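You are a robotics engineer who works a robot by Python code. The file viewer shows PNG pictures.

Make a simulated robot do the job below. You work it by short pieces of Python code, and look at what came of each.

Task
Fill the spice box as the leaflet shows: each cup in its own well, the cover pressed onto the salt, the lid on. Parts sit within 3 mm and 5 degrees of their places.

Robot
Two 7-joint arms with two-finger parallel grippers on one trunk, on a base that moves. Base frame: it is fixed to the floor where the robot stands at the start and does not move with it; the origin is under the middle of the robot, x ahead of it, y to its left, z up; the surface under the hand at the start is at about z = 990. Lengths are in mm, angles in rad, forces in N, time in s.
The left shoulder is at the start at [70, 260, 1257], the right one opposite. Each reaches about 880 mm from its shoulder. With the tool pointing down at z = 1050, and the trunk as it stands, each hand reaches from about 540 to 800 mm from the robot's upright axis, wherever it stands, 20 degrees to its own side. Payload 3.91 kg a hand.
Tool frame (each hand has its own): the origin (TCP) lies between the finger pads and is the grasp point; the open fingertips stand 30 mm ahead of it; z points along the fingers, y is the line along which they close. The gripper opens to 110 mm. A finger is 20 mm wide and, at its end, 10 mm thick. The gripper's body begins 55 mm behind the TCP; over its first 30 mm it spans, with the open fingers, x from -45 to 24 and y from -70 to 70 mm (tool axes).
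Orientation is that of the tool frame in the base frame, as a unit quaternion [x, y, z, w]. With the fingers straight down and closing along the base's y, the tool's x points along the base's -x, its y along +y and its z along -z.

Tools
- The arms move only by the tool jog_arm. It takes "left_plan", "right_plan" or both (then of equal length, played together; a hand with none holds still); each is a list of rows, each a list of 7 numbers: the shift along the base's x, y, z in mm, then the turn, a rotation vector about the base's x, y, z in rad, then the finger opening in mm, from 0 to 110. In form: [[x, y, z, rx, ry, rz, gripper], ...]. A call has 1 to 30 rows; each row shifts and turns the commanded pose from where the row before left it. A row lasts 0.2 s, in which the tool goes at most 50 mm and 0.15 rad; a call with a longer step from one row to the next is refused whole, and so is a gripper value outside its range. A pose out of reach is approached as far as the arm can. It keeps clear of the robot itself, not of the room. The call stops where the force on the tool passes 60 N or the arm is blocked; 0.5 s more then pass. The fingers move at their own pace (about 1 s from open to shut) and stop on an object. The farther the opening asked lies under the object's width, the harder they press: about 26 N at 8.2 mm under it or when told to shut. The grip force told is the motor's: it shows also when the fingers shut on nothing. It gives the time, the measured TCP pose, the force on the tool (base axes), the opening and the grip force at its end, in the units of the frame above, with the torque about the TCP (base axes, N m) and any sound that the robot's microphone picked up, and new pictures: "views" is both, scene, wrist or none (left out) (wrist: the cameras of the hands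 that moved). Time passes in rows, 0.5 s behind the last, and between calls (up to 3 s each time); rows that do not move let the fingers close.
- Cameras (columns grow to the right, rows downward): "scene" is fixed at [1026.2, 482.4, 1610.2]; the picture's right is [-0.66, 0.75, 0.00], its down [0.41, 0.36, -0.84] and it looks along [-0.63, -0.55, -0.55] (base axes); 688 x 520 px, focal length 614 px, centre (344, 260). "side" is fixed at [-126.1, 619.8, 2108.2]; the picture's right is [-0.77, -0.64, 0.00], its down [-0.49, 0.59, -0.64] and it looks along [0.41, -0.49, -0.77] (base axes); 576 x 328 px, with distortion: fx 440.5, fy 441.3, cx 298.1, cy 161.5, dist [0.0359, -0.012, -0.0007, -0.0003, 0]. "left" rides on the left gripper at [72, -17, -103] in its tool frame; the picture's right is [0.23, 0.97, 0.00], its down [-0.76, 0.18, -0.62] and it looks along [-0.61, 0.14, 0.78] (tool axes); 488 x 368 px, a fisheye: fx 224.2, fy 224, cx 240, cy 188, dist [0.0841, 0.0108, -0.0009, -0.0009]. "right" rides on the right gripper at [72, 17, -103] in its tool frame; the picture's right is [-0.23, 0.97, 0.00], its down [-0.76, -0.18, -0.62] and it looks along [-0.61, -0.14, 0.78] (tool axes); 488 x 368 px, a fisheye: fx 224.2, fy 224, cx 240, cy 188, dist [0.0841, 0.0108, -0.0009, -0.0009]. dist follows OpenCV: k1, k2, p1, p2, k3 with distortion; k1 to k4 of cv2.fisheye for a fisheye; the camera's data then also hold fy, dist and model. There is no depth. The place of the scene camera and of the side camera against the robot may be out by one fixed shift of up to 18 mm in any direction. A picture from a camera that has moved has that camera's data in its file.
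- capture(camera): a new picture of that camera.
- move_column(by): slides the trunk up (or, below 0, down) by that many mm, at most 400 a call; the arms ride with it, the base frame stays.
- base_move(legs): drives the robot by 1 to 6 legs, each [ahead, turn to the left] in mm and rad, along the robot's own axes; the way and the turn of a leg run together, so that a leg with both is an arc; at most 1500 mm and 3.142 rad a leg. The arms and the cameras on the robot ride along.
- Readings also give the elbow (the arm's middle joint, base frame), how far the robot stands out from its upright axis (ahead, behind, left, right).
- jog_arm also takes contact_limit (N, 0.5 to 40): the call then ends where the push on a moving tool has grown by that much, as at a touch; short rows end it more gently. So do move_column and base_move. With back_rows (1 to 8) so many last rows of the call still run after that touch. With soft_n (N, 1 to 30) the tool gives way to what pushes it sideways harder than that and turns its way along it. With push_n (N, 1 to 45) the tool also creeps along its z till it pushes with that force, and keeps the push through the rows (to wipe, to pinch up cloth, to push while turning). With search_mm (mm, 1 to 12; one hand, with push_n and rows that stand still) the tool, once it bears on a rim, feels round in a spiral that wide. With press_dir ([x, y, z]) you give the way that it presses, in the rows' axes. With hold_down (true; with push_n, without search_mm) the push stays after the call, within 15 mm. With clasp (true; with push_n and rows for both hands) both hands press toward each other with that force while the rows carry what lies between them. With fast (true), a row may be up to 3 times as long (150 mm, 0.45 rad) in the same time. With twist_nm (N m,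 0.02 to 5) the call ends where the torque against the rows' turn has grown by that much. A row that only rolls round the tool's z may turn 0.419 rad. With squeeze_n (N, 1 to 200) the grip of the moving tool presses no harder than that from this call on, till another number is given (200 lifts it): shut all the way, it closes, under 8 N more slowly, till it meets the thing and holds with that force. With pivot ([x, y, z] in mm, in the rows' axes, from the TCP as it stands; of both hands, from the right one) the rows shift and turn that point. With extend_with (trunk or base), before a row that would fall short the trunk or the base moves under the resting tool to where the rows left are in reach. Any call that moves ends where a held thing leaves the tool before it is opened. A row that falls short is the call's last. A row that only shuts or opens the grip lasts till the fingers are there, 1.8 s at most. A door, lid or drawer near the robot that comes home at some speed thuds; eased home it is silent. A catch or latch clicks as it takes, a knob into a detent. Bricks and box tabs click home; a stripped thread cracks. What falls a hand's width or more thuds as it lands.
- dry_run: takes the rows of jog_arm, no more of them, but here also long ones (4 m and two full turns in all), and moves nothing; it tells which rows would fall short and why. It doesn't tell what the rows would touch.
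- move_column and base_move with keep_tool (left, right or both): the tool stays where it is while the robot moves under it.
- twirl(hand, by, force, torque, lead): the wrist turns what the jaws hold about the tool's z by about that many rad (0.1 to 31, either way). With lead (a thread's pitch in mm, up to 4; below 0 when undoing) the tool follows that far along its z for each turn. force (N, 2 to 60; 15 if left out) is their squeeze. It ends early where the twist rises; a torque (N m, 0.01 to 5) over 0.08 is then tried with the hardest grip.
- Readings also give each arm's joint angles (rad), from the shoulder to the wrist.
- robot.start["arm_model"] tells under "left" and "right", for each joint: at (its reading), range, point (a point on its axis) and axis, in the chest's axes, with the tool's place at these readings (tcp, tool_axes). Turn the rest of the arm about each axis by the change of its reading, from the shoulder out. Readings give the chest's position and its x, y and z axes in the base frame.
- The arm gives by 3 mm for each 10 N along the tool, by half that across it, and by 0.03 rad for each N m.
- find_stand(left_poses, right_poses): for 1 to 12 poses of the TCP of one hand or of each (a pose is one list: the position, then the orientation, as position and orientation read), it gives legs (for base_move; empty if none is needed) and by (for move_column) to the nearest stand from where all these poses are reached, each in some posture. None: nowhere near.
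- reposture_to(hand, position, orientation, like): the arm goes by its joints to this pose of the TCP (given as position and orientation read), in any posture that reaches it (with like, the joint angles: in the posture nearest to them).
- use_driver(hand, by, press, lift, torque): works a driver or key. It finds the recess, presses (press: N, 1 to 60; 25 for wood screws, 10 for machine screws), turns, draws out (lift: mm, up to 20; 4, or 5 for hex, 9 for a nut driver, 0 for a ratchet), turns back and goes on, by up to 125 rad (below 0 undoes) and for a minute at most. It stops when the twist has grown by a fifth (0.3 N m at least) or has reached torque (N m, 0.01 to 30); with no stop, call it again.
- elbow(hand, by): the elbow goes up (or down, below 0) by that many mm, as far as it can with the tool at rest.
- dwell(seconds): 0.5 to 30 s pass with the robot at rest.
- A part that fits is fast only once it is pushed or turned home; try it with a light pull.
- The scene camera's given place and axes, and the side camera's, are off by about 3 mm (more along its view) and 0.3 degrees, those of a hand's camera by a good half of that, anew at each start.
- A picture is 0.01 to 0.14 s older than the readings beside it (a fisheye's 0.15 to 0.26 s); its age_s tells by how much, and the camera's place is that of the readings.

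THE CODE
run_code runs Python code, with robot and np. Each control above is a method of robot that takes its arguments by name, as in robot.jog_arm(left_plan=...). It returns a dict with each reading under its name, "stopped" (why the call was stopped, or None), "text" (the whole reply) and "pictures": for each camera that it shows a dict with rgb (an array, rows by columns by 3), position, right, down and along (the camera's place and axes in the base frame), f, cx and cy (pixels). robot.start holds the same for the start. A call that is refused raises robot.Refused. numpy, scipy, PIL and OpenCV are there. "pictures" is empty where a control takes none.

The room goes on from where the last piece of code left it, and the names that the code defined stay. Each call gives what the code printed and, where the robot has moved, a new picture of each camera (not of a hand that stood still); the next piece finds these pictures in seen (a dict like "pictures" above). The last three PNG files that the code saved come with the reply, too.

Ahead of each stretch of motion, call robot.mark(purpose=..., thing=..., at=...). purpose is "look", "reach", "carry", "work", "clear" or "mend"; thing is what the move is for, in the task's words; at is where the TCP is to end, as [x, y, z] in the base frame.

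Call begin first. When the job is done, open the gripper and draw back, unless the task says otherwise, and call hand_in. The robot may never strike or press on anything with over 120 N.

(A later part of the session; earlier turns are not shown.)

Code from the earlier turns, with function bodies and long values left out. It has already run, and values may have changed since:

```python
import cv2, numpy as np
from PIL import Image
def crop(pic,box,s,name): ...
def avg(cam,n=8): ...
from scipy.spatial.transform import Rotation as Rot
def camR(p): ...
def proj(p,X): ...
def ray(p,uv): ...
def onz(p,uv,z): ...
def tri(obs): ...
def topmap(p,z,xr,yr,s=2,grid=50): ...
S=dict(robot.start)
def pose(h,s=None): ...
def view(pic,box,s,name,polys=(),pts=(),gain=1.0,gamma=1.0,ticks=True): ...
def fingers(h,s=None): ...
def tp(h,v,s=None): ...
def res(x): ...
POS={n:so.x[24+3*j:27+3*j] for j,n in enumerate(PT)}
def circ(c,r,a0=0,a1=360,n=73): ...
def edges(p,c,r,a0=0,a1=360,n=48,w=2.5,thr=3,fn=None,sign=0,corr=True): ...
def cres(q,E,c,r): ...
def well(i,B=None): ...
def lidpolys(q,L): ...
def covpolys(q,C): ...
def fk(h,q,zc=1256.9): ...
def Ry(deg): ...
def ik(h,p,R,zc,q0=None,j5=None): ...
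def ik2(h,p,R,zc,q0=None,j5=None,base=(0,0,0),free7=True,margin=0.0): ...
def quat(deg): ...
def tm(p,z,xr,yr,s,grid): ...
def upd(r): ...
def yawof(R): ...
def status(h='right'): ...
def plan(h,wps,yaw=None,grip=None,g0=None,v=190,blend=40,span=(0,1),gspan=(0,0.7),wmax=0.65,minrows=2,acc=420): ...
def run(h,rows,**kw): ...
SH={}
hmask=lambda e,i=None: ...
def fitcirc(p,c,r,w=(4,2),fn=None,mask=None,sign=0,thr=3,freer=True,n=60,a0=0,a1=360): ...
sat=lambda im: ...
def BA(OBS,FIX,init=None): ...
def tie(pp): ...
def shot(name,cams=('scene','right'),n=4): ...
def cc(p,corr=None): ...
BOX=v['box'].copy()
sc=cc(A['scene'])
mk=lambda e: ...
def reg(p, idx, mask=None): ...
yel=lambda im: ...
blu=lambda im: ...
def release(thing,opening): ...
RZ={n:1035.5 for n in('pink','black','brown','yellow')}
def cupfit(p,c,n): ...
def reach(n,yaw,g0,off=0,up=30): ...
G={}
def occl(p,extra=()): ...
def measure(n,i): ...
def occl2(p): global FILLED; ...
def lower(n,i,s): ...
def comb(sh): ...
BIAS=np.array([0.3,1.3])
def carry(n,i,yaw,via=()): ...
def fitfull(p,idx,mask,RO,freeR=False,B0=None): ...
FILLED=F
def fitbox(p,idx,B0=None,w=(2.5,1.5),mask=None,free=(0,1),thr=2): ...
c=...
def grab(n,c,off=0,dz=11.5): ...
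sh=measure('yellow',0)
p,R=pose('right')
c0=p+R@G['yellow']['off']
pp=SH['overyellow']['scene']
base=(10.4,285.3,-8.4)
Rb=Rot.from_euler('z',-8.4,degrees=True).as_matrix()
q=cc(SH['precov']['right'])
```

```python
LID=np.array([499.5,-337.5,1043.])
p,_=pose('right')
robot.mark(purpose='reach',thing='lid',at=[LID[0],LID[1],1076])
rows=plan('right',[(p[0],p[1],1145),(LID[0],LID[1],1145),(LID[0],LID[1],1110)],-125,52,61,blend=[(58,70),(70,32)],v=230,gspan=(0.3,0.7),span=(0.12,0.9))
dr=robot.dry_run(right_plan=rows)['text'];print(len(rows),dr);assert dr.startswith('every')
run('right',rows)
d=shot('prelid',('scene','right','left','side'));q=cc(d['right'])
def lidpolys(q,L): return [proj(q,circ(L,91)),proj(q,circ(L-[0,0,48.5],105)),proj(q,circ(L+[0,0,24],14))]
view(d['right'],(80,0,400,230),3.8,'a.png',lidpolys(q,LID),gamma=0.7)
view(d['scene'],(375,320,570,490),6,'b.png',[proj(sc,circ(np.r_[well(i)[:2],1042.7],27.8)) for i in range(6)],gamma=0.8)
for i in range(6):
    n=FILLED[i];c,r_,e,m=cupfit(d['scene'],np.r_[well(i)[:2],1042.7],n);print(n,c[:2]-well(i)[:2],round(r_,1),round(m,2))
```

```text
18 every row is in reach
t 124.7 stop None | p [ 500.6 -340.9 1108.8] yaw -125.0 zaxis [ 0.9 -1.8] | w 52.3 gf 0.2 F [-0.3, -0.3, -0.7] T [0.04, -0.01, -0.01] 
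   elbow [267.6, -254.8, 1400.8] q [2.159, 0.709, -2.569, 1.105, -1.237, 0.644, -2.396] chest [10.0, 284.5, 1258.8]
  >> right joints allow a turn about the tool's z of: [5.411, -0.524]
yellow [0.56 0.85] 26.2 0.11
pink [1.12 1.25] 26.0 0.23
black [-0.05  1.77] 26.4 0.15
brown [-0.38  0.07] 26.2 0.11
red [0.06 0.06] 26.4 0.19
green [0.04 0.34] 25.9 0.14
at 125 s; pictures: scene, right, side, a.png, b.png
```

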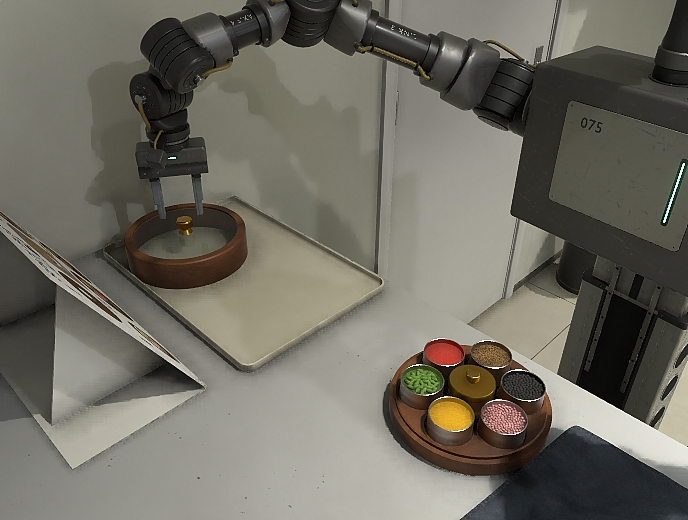

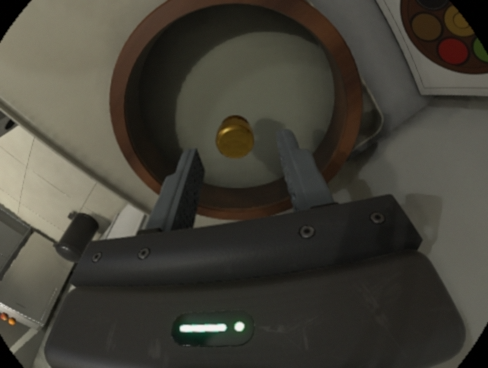

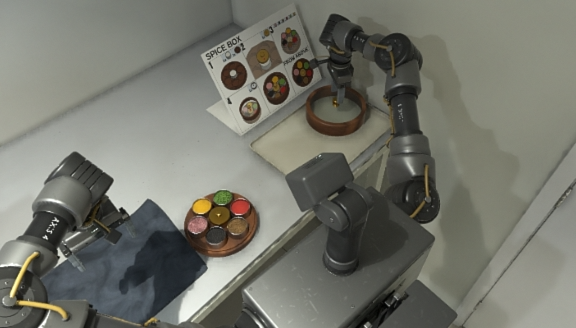

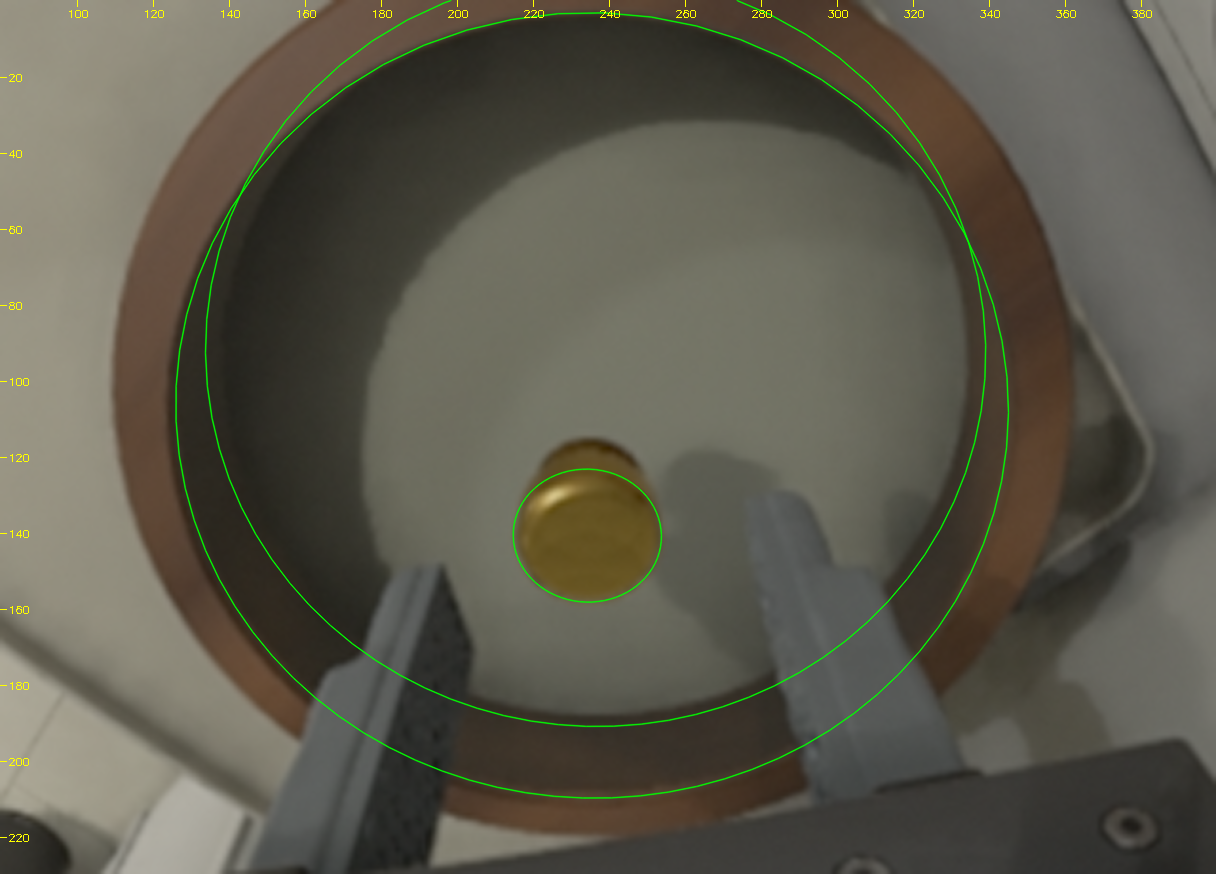

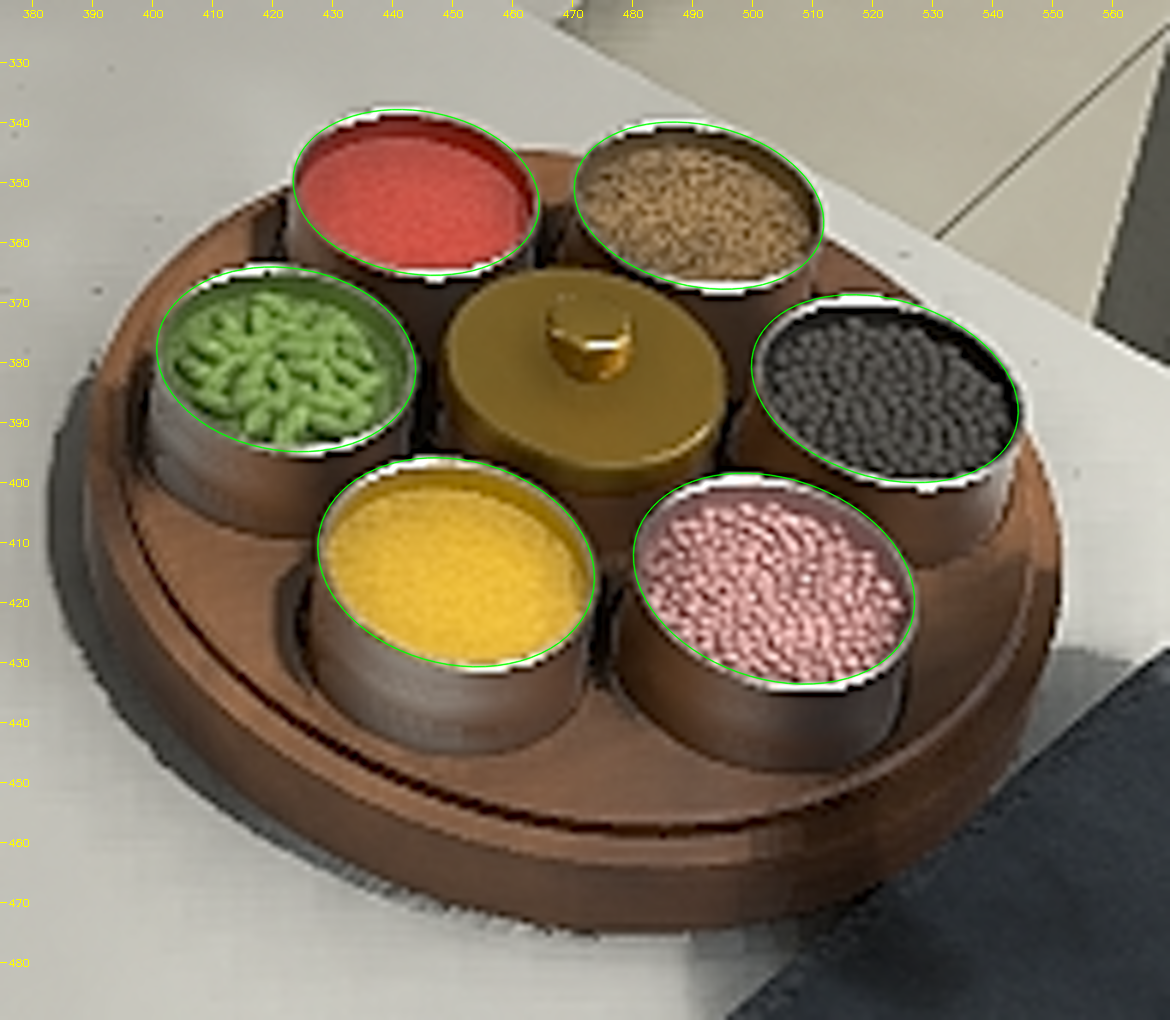

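```python
for z in(1041,1043):
    c,r_,e,m=fitcirc(d['right'],np.r_[LID[:2],z],105,w=(4,2,1.5),fn=sat,sign=-1,mask=occl2(d['right']),n=120);print(c,r_,m,len(e))
robot.mark(purpose='reach',thing='lid',at=[499.6,-337.2,1076])
r=run('right',plan('right',[(499.6,-337.6,1095),(499.6,-337.6,1076)],-125,42,52,blend=12)+[[0,0,0,0,0,0,0]],squeeze_n=200)
d=shot('griplid',('scene','right'));q=cc(d['right']);PL,RL=pose('right')
c,r_,e,m=fitcirc(d['right'],np.r_[LID[:2],1042],105,w=(4,2,1.5),fn=sat,sign=-1,mask=occl2(d['right']),n=120);print(c,r_,m,len(e),RL.T@(c-PL));LG=(c,r_,e)
view(d['right'],(80,0,400,230),3.8,'a.png',lidpolys(q,LID),e,gamma=0.7)
```

```text
[ 498.19 -338.87 1041.  ] 107.34038920682636 0.15452820776573406 63
[ 498.87 -338.32 1043.  ] 106.07613577798507 0.1545414260146845 63
t 126.4 stop None | p [ 498.9 -334.2 1075.8] yaw -125.0 zaxis [ 0.9 -1.8] | w 27.0 gf 25.9 F [0.0, 0.3, 0.4] T [0.0, -0.02, 0.01] 
   elbow [266.6, -264.7, 1382.0] q [2.096, 0.754, -2.484, 1.148, -1.23, 0.553, -2.363] chest [10.0, 284.8, 1258.2]
  >> right joints allow a turn about the tool's z of: [5.411, -0.698]
[ 497.15 -336.   1042.  ] 106.06627350682191 0.10485054110583882 64 [-2.45 -0.46 33.8 ]
at 126 s; pictures: scene, right, side, a.png
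```

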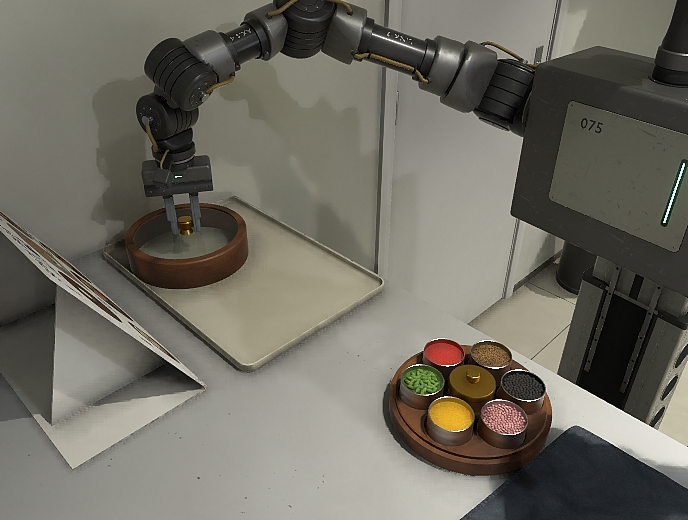

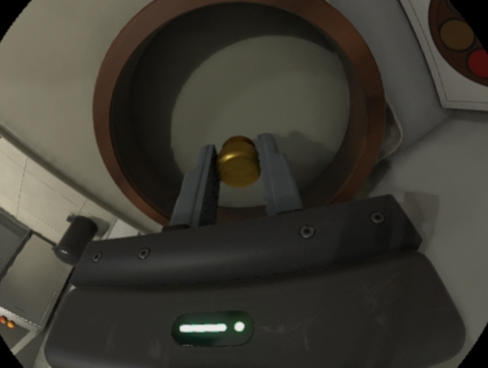

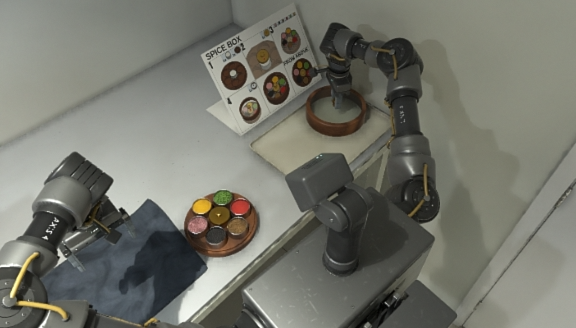

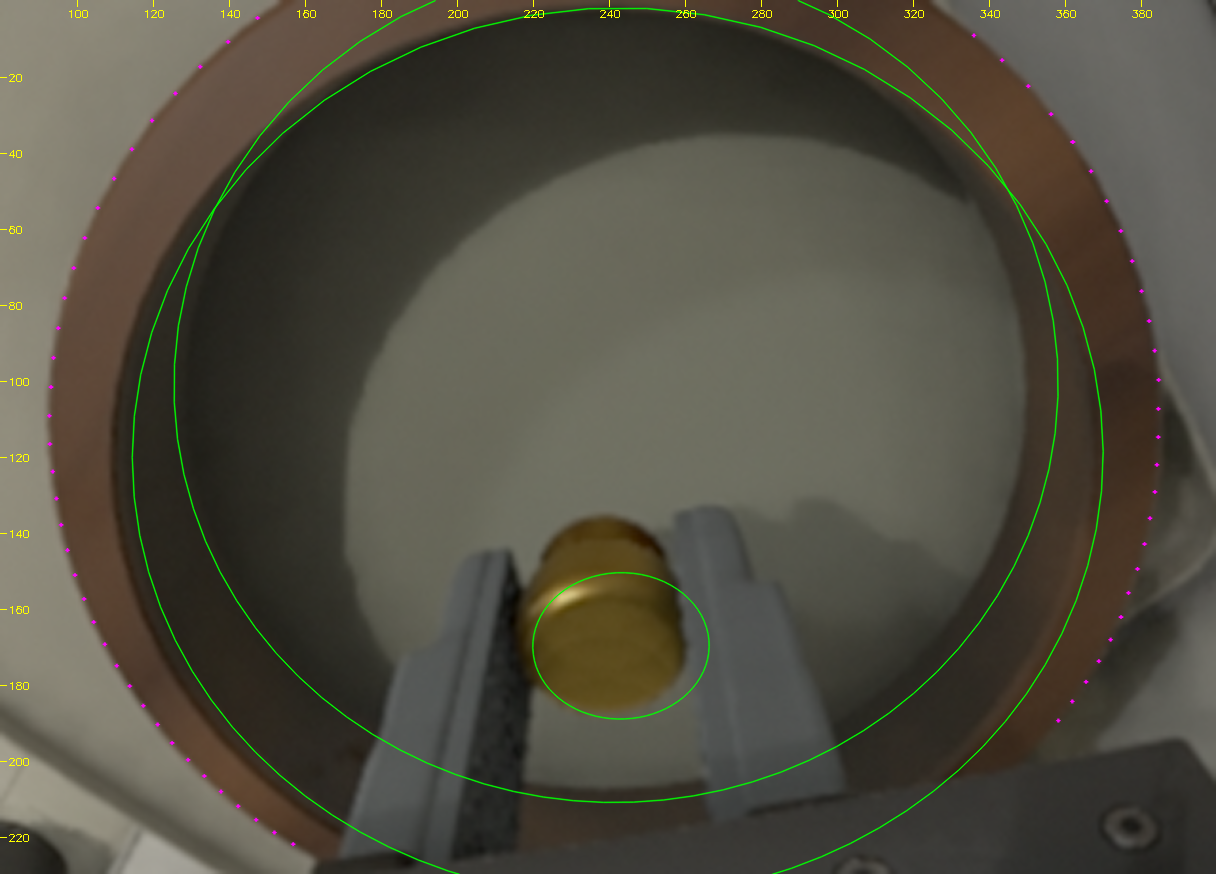

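```python
p,_=pose('right');yaw=-95
t=BOX[:2]+BIAS-(Ry(yaw)@np.array([-2.2,0,0]))[:2]
robot.mark(purpose='carry',thing='lid',at=[t[0],t[1],1093])
rows=plan('right',[(p[0],p[1],1168),(t[0],t[1],1168),(t[0],t[1],1132)],yaw,0,blend=[(62,70),(60,36)],v=180,acc=260,span=(0.15,0.85))
dr=robot.dry_run(right_plan=rows)['text'];print(len(rows),dr);assert dr.startswith('every')
run('right',rows)
d=shot('overlid',('scene','right','left','side'));q=cc(d['right']);p,R=pose('right')
L=p+R@np.array([-2.45,-0.46,33.8])
c,r_,e,m=fitcirc(d['right'],L,106,w=(4,2,1.5),fn=sat,sign=-1,mask=occl2(d['right']),n=120);print(c,r_,m,len(e),R.T@(c-p),'box',BOX[:3])
view(d['right'],(80,0,400,230),3.8,'a.png',[proj(q,circ(np.r_[well(i)[:2],1042.7],27.8)) for i in range(6)],e,gamma=0.7)
view(d['scene'],(375,290,570,490),5.5,'b.png',[proj(sc,circ(L,105.5)),proj(sc,circ(L-[0,0,47.5],105.5,-70,115)),proj(sc,circ(BOX[:3],98,-70,115)),proj(sc,circ(BOX[:3]-[0,0,6],105.5,-70,115))],gamma=0.7)
```

```text
23 every row is in reach
t 131.4 stop None | p [ 483.6  246.3 1134.6] yaw -95.1 zaxis [ 2.8 -0.1] | w 27.0 gf 25.8 F [-0.3, -0.3, -2.7] T [0.02, -0.02, -0.04] 
   elbow [366.2, 31.6, 1450.7] q [2.14, -0.091, -1.895, 1.611, -1.164, 0.546, -1.477] chest [10.2, 284.9, 1260.4]
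  >> right joints allow a turn about the tool's z of: [4.538, -1.745]
[ 482.74  244.15 1100.8 ] 106.09654950619233 0.0985222026184069 56 [-2.23 -0.77 33.8 ] box [ 481.62  243.32 1017.34]
at 131 s; pictures: scene, right, side, a.png, b.png
```

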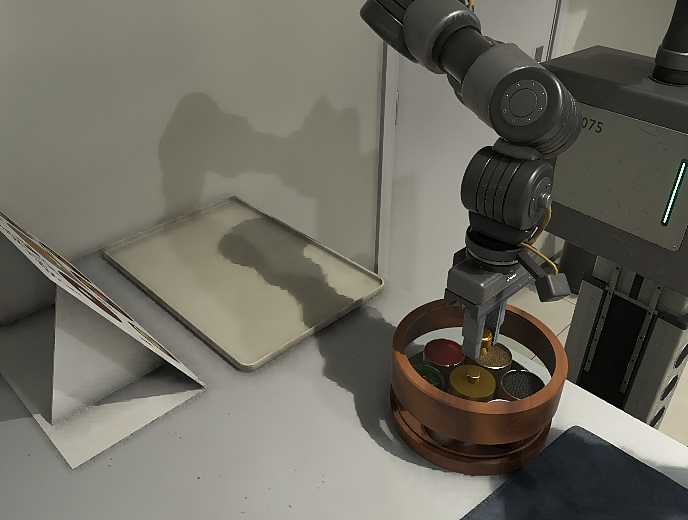

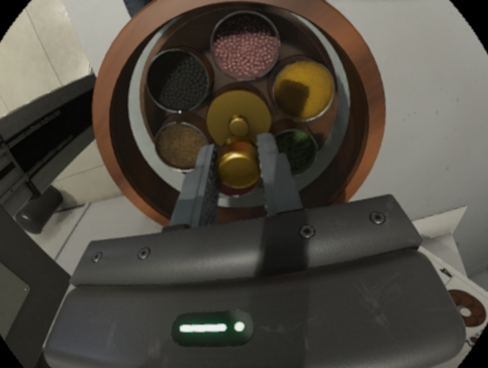

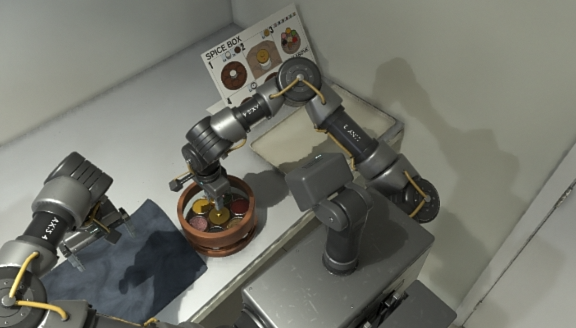

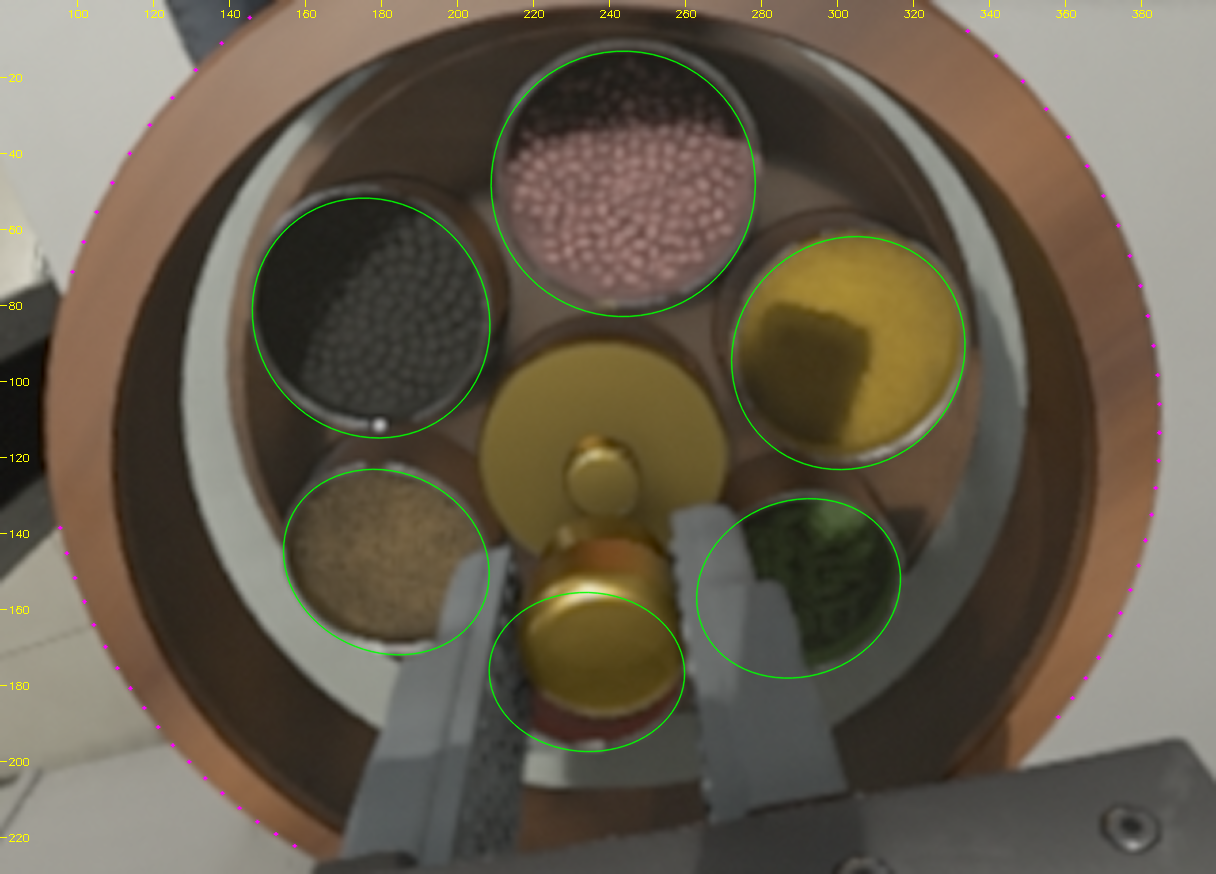

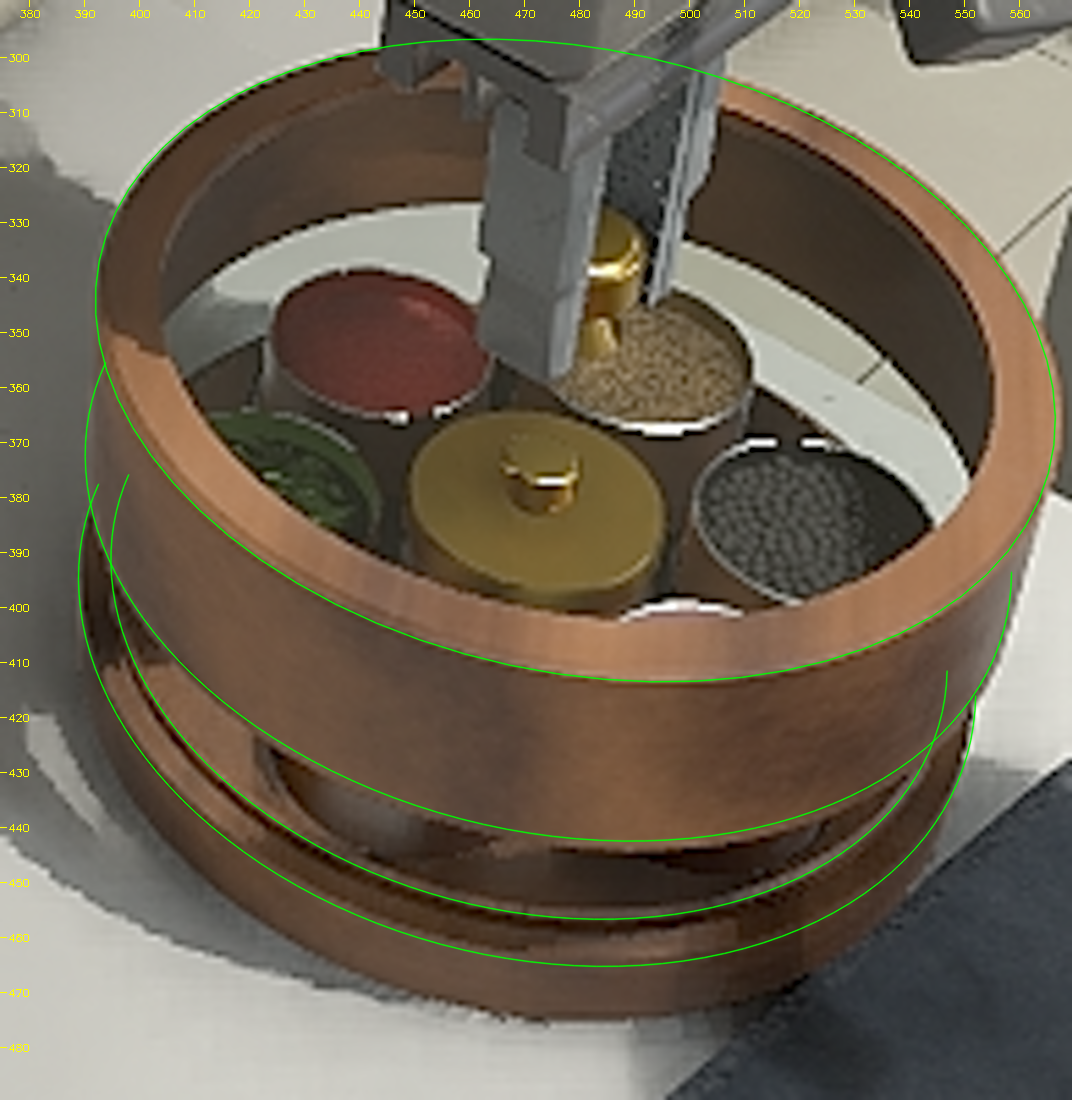

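```python
def lidmeas(d):
    p,R=pose('right',d['right']['S']);L=p+R@np.array([-2.45,-0.46,33.8]);Lb=L-[0,0,48.5]
    pr,ps=d['right'],d['scene'];mk=occl2(pr)
    c1,r1,e1,m=fitcirc(pr,Lb,99,w=(4,2,1.5),fn=lambda im:im[...,2],sign=-1,thr=5,mask=lambda e:mk(e)&(e[:,1]>55),n=140);print('hand: lid bottom inner',c1,round(r1,2),round(m,2),len(e1))
    c2,r2,e2,m=fitcirc(pr,BOX[:3]+[0,1.5,-6.5],105,w=(3,2,1.5),fn=lambda im:im[...,2],sign=1,thr=4,mask=lambda e:mk(e)&(e[:,1]>20)&(e[:,1]<142),n=140);print('hand: box',c2,round(r2,2),round(m,2),len(e2),'shift',c2[:2]-c1[:2])
    ms=occl2(ps)
    c3,r3,e3,m=fitcirc(ps,L,105.5,w=(3,1.5),fn=sat,sign=-1,mask=ms,n=90,a0=125,a1=285);print('scene: lid top',c3,round(r3,2),round(m,2),len(e3))
    c4,r4,e4,m=fitcirc(ps,Lb,99,w=(3,1.5),fn=lambda im:im[...,2],sign=-1,thr=8,mask=ms,n=70,a0=145,a1=262);print('scene: lid bottom inner',c4,round(r4,2),round(m,2),len(e4))
    p0=SH['prelid']['scene']
    c5,r5,e5,m=fitcirc(p0,BOX[:3]-[0,0,27],105,w=(3,1.5),fn=sat,sign=-1,n=90,a0=-52,a1=100);print('scene: box bottom',c5,round(r5,2),round(m,2),len(e5))
    p1=SH['prepink']['scene']
    c6,r6,e6,m=fitcirc(p1,BOX[:3]-[0,0,6.5],105,w=(3,1.5),fn=sat,sign=-1,n=90,a0=115,a1=295);print('scene: box far',c6,round(r6,2),round(m,2),len(e6))
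    v_=np.array([-0.41,0.912])
    print('scene lateral: lid top %.2f bottom %.2f box %.2f %.2f wells %.2f'%tuple(v_@c[:2] for c in(c3,c4,c5,c6,BOX)))
    ds=[]
    for i in (0,1,3):
        n=FILLED[i];a,_,_,_=cupfit(pr,np.r_[well(i)[:2]+[0,1.5],1042.7],n);b,_,_,_=cupfit(p0,np.r_[well(i)[:2],1042.7],n);ds.append(a[:2]-b[:2])
    print('cups hand-scene',ds,'shift',BOX[:2]+np.mean(ds,0)-c1[:2])
    a=view(pr,(80,0,400,230),2.6,None,[],np.vstack([e1,e2]),gamma=0.7);b=view(ps,(375,290,575,490),3,None,[],np.vstack([e3,e4,e5]),gamma=0.7)
    Image.fromarray(np.hstack([a[:598],b[:598]])).save('a.png')
lidmeas(d)
```

```text
hand: lid bottom inner [ 482.69  245.05 1052.3 ] 100.23 0.16 74
hand: box [ 481.57  243.29 1010.84] 106.12 0.08 55 shift [-1.12 -1.76]
scene: lid top [ 482.54  244.83 1100.8 ] 105.75 0.07 28
scene: lid bottom inner [ 482.65  244.83 1052.3 ] 99.81 0.05 48
scene: box bottom [480.29 242.7  990.34] 105.09 0.13 80
scene: box far [ 479.83  242.52 1010.84] 105.28 0.07 90
scene lateral: lid top 25.44 bottom 25.40 box 24.42 24.45 wells 24.44
cups hand-scene [array([0.14, 1.62]), array([0.65, 0.54]), array([0.79, 1.56])] shift [-0.55 -0.49]
at 131 s; pictures: a.png
```

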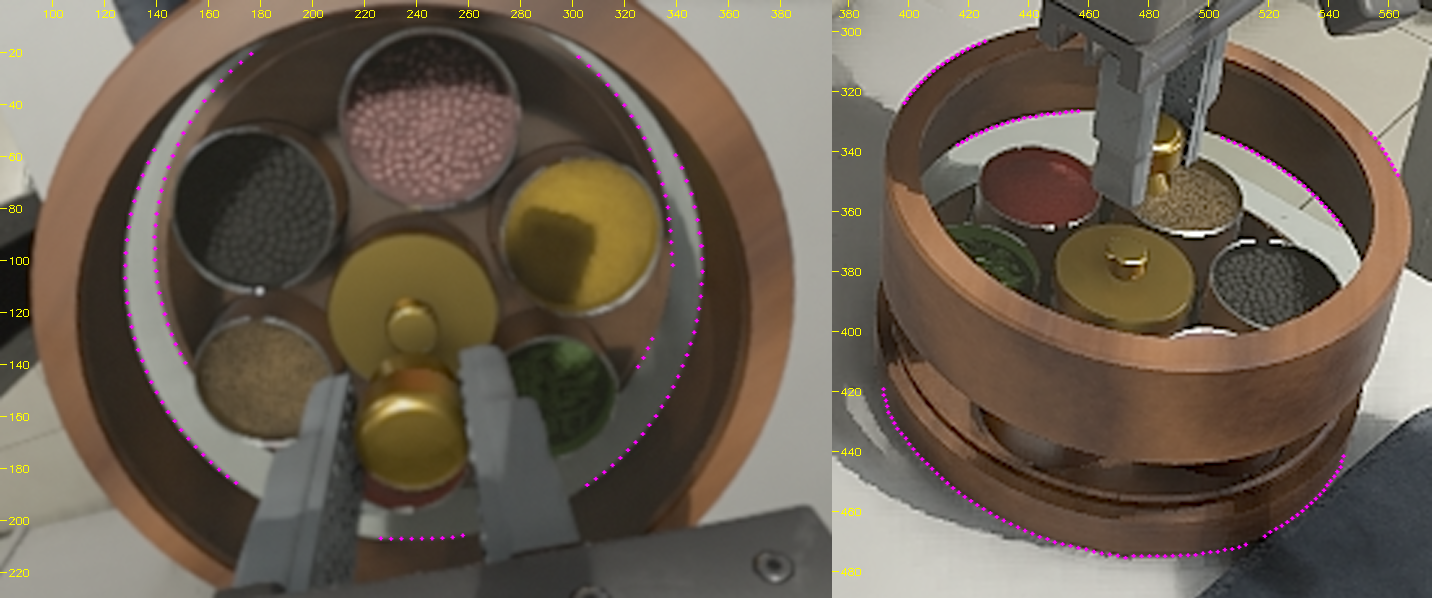

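```python
p,_=pose('right');s=(-1.1,-1.5)
robot.mark(purpose='carry',thing='lid',at=[p[0]+s[0],p[1]+s[1],1093.5])
rows=[[0.6*s[0],0.6*s[1],-3,0,0,0,0],[0.4*s[0],0.4*s[1],-4.5,0,0,0,0]]+[[0,0,-4.8,0,0,0,0]]*5+[[0,0,-3,0,0,0,0],[0,0,-2.5,0,0,0,0]]+[[0,0,-1.5,0,0,0,0]]*8
r=run('right',rows,contact_limit=8)
d=shot('lidon',('scene','right','left','side'))
view(d['scene'],(375,310,570,490),5.5,'b.png',gamma=0.7)
view(d['left'],(0,0,140,150),6,'a.png',gamma=0.7)
```

```text
t 134.5 stop stopped in row 13 (right hand): the force on the tool changed by as much as was asked; the commanded pose now lies on the row's line, as far along as the tool got | p [ 481.1  244.4 1095.8] yaw -94.9 zaxis [0. 0.] | w 27.0 gf 26.6 F [1.3, 1.9, -1.9] T [0.06, 0.05, 0.04] 
   elbow [381.5, 28.8, 1429.3] q [2.07, -0.089, -1.918, 1.644, -1.138, 0.464, -1.45] chest [10.3, 285.2, 1260.2]
  >> right joints allow a turn about the tool's z of: [4.538, -1.745]
  >> stopped in row 13 (right hand): the force on the tool changed by as much as was asked; the commanded pose now lies on the row's line, as far along as the tool got
at 134 s; pictures: scene, right, side, b.png, a.png
```

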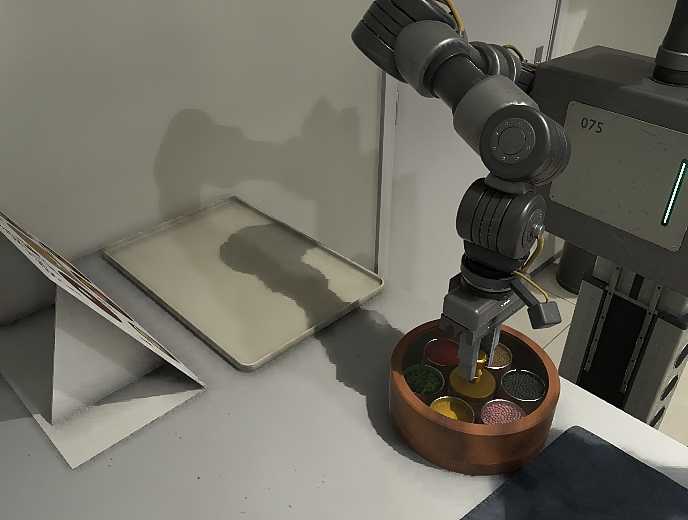

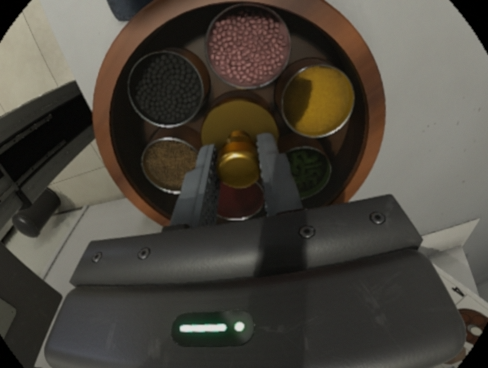

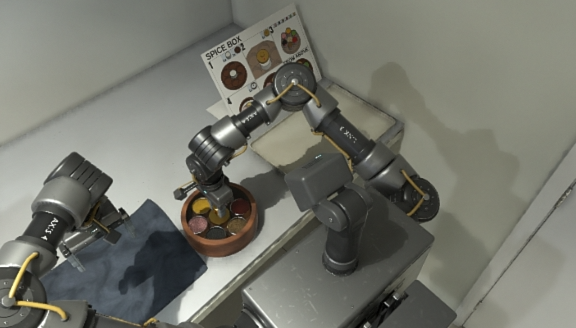

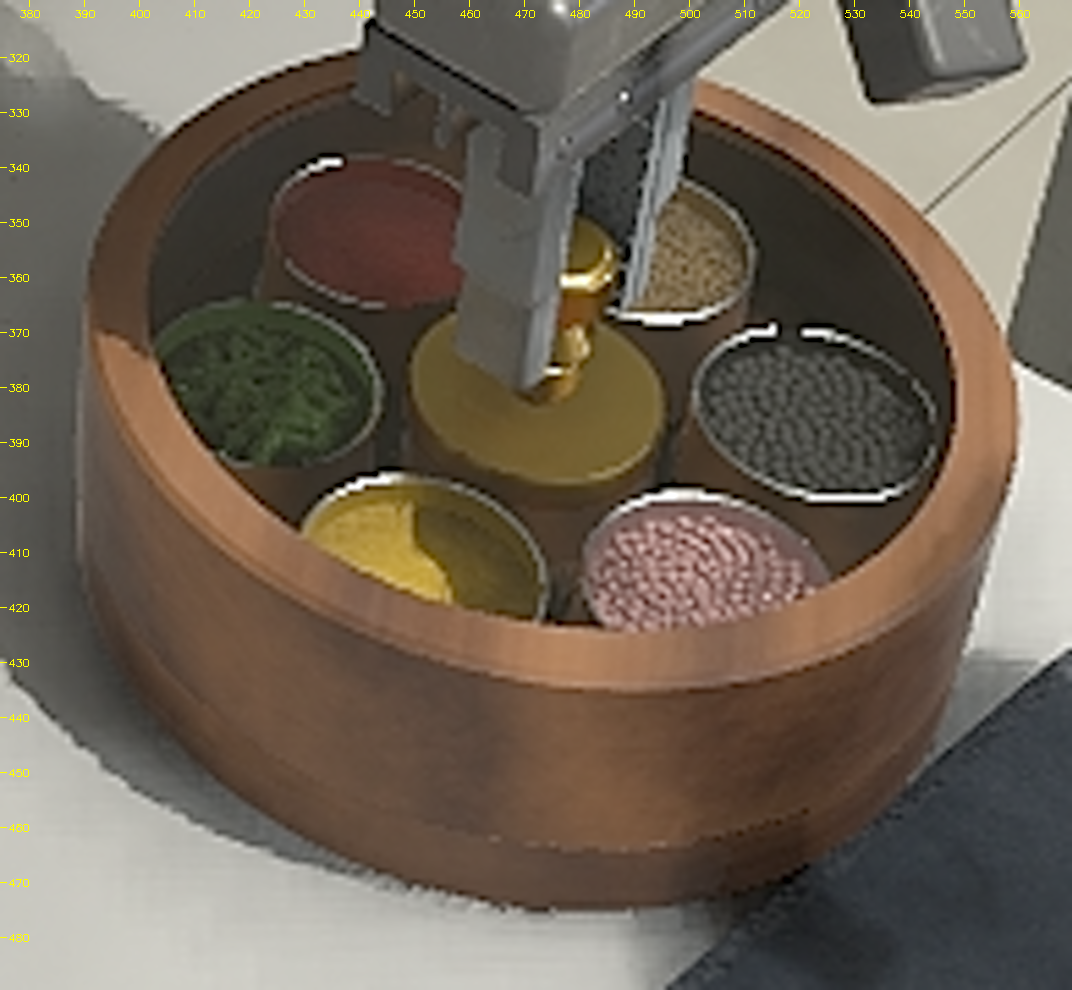

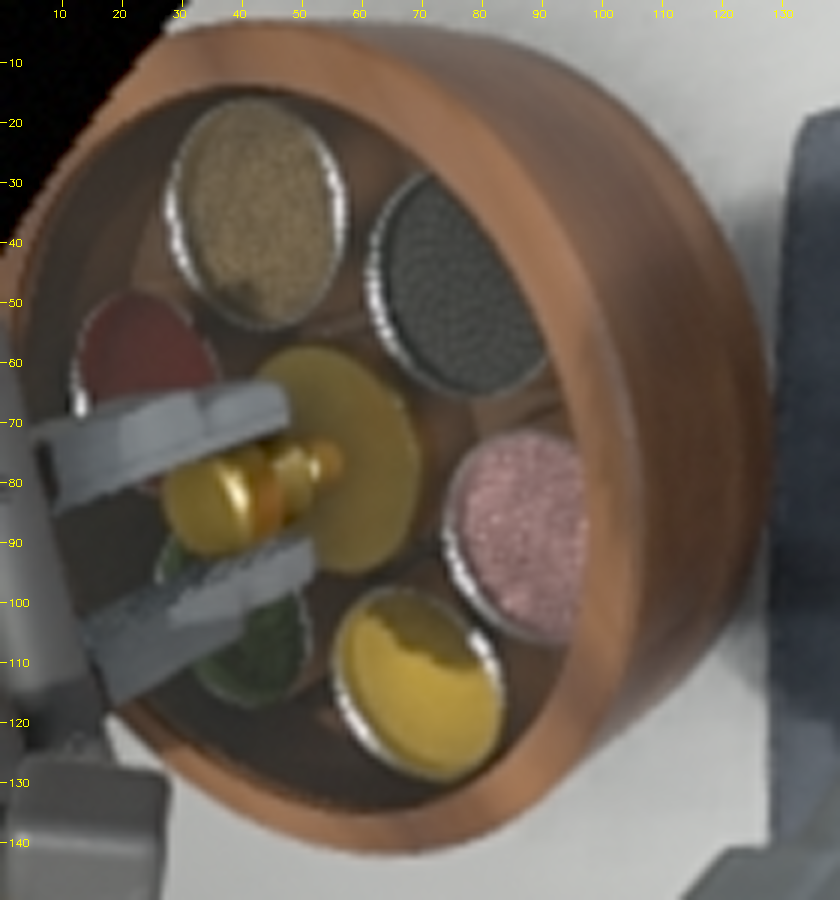

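```python
robot.mark(purpose='work',thing='lid',at=[481.4,244.8,1094.5])
r=run('right',[[0.3,0.4,-1,0,0,0,0]]+[[0,0,-1.5,0,0,0,0]]*9,contact_limit=20)
```

```text
t 136.6 stop stopped in row 8 (right hand): the force on the tool changed by as much as was asked; the commanded pose now lies on the row's line, as far along as the tool got | p [ 482.3  243.5 1095.6] yaw -94.9 zaxis [ 4.2 -1.6] | w 27.0 gf 26.1 F [2.1, 0.3, -0.2] T [0.06, 0.03, -0.03] 
   elbow [381.5, 32.1, 1426.6] q [2.068, -0.091, -1.92, 1.641, -1.14, 0.463, -1.456] chest [9.9, 285.0, 1260.0]
  >> right joints allow a turn about the tool's z of: [4.538, -1.745]
  >> stopped in row 8 (right hand): the force on the tool changed by as much as was asked; the commanded pose now lies on the row's line, as far along as the tool got
at 137 s; pictures: scene, side
```

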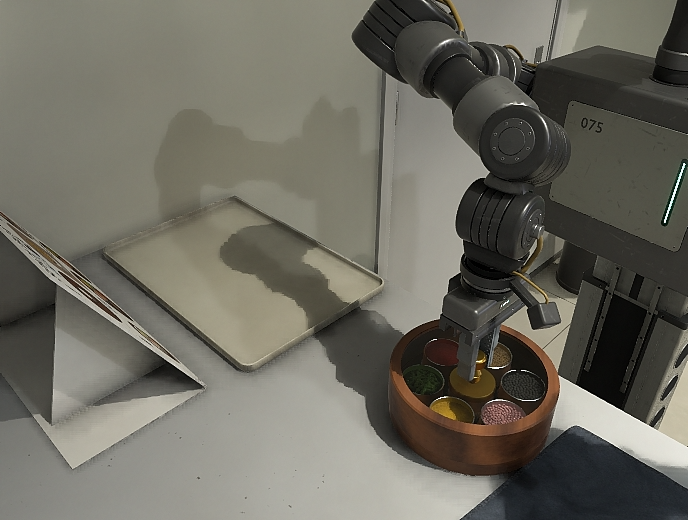

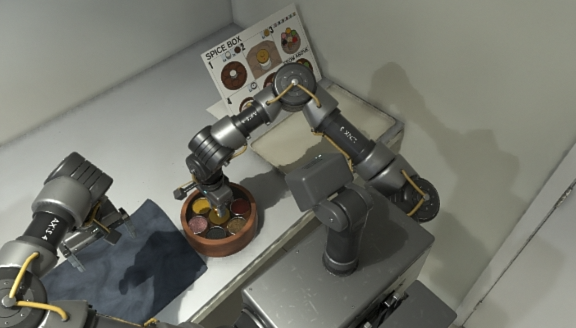

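```python
release('lid',46)
p,_=pose('right')
robot.mark(purpose='clear',thing='lid',at=[440,90,1215])
rows=plan('right',[(p[0],p[1],1190),(440,90,1215)],-100,80,46,blend=[(65,70)],v=200,gspan=(0.0,0.6))
print(robot.dry_run(right_plan=rows)['text']);run('right',rows)
d=shot('end',('scene','right','left','side'),6);ps=d['scene']
c3,r3,e3,m=fitcirc(ps,np.r_[BOX[:2],1061],105.5,w=(3,1.5),fn=sat,sign=-1,n=90,a0=125,a1=285);print('lid top',c3,r3,m)
c5,r5,e5,m=fitcirc(ps,BOX[:3]-[0,0,27],105,w=(3,1.5),fn=sat,sign=-1,n=90,a0=-52,a1=100);print('box bottom',c5,r5,m)
for i in (2,3,4):
    c,r_,e,m=cupfit(ps,np.r_[well(i)[:2],1042.7],FILLED[i]);print(FILLED[i],c[:2]-well(i)[:2],round(r_,1))
view(ps,(375,305,570,490),5.5,'a.png',gamma=0.75)
view(d['side'],(170,0,340,270),4,'b.png',gamma=0.75)
```

```text
t 137.4 stop None | p [ 481.9  244.5 1095.4] yaw -94.9 zaxis [ 4.2 -1.6] | w 46.1 gf 0.1 F [-0.3, 0.5, -0.1] T [0.02, 0.01, 0.01] 
   elbow [381.5, 32.1, 1426.6] q [2.068, -0.091, -1.918, 1.644, -1.14, 0.461, -1.45] chest [10.0, 284.9, 1260.3]
  >> left_mean force: [0.24, -0.38, 0.0]
  >> right_mean force: [-0.03, 0.02, 0.31]
  >> right joints allow a turn about the tool's z of: [4.538, -1.745]
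every row is in reach
t 139.7 stop None | p [ 439.2   89.6 1216.7] yaw -100.0 zaxis [-3.9  4.6] | w 79.4 gf 0.1 F [0.0, 0.3, 0.1] T [-0.03, 0.0, 0.02] 
   elbow [292.6, -111.6, 1512.5] q [2.377, 0.312, -1.96, 1.937, -1.176, 0.674, -1.503] chest [10.8, 283.1, 1258.6]
  >> right joints allow a turn about the tool's z of: [4.538, -1.571]
lid top [ 478.78  240.95 1061.  ] 106.08061405077335 0.10040514096318195
box bottom [480.51 242.95 990.34] 104.829545461374 0.12257707023680212
black [0.19 1.5 ] 26.2
brown [-0.    0.14] 25.9
red [0.04 0.41] 26.0
at 140 s; pictures: scene, right, side, a.png, b.png
```

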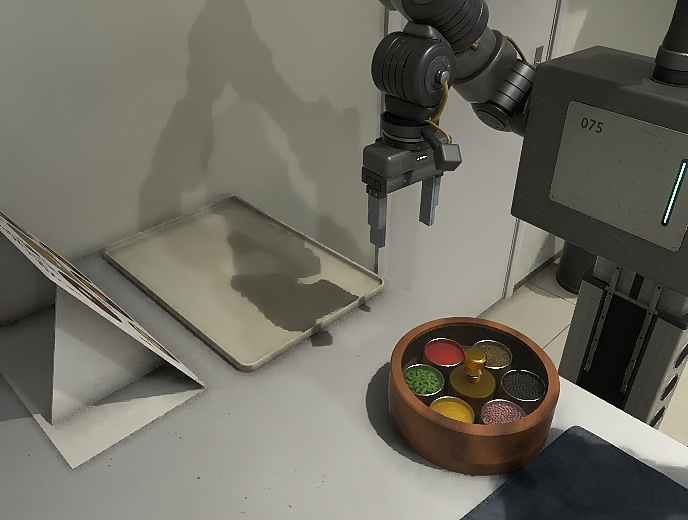

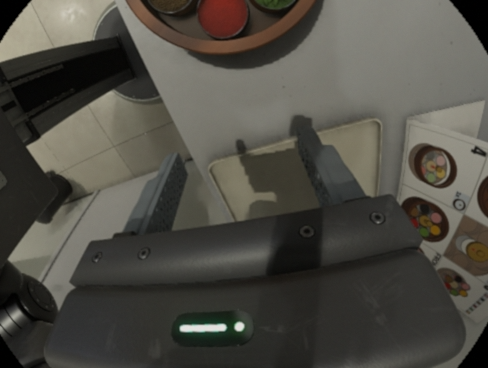

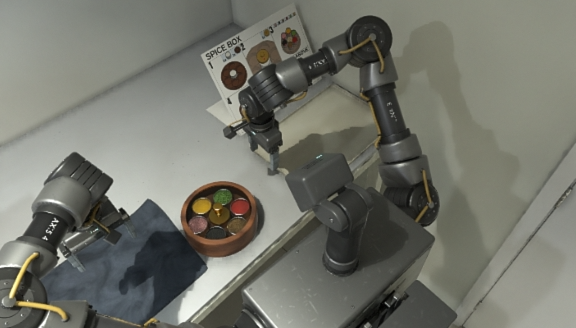

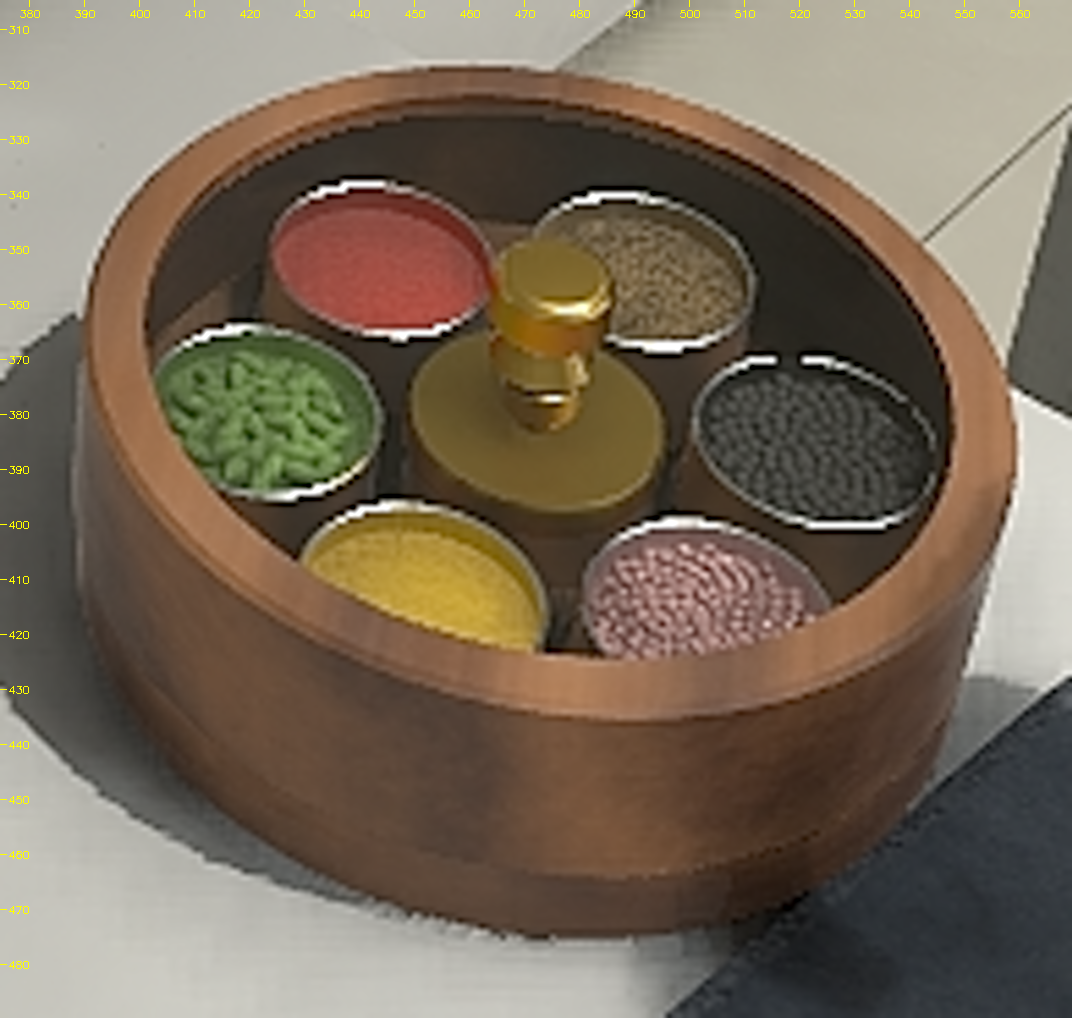

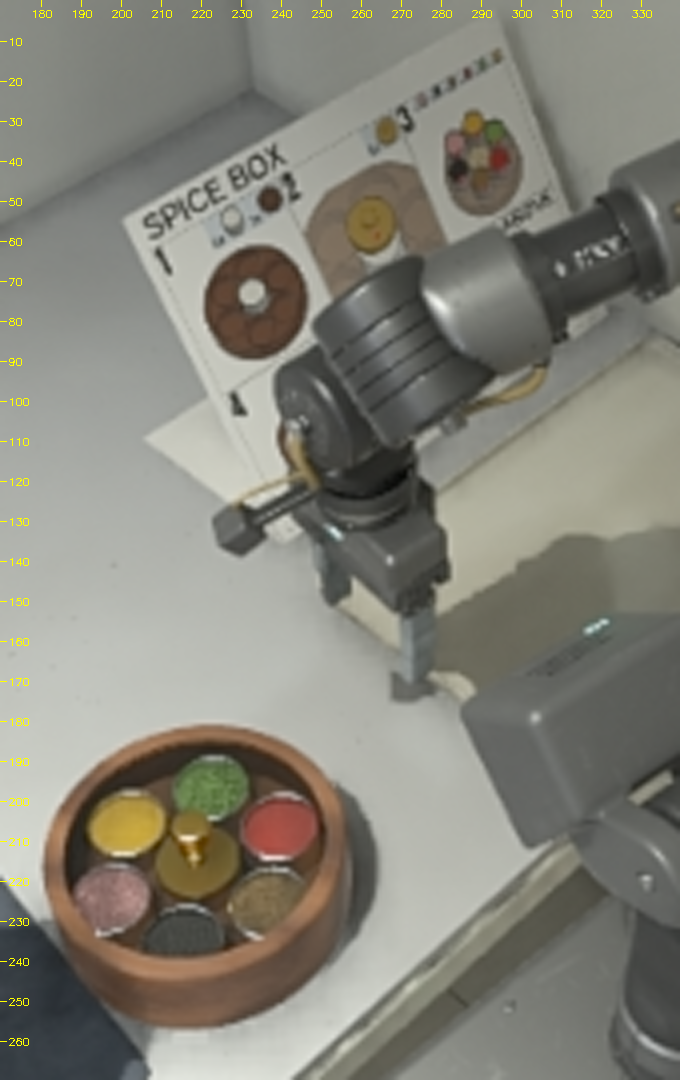

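Request:
hand_in()

```text
Handed in.
```

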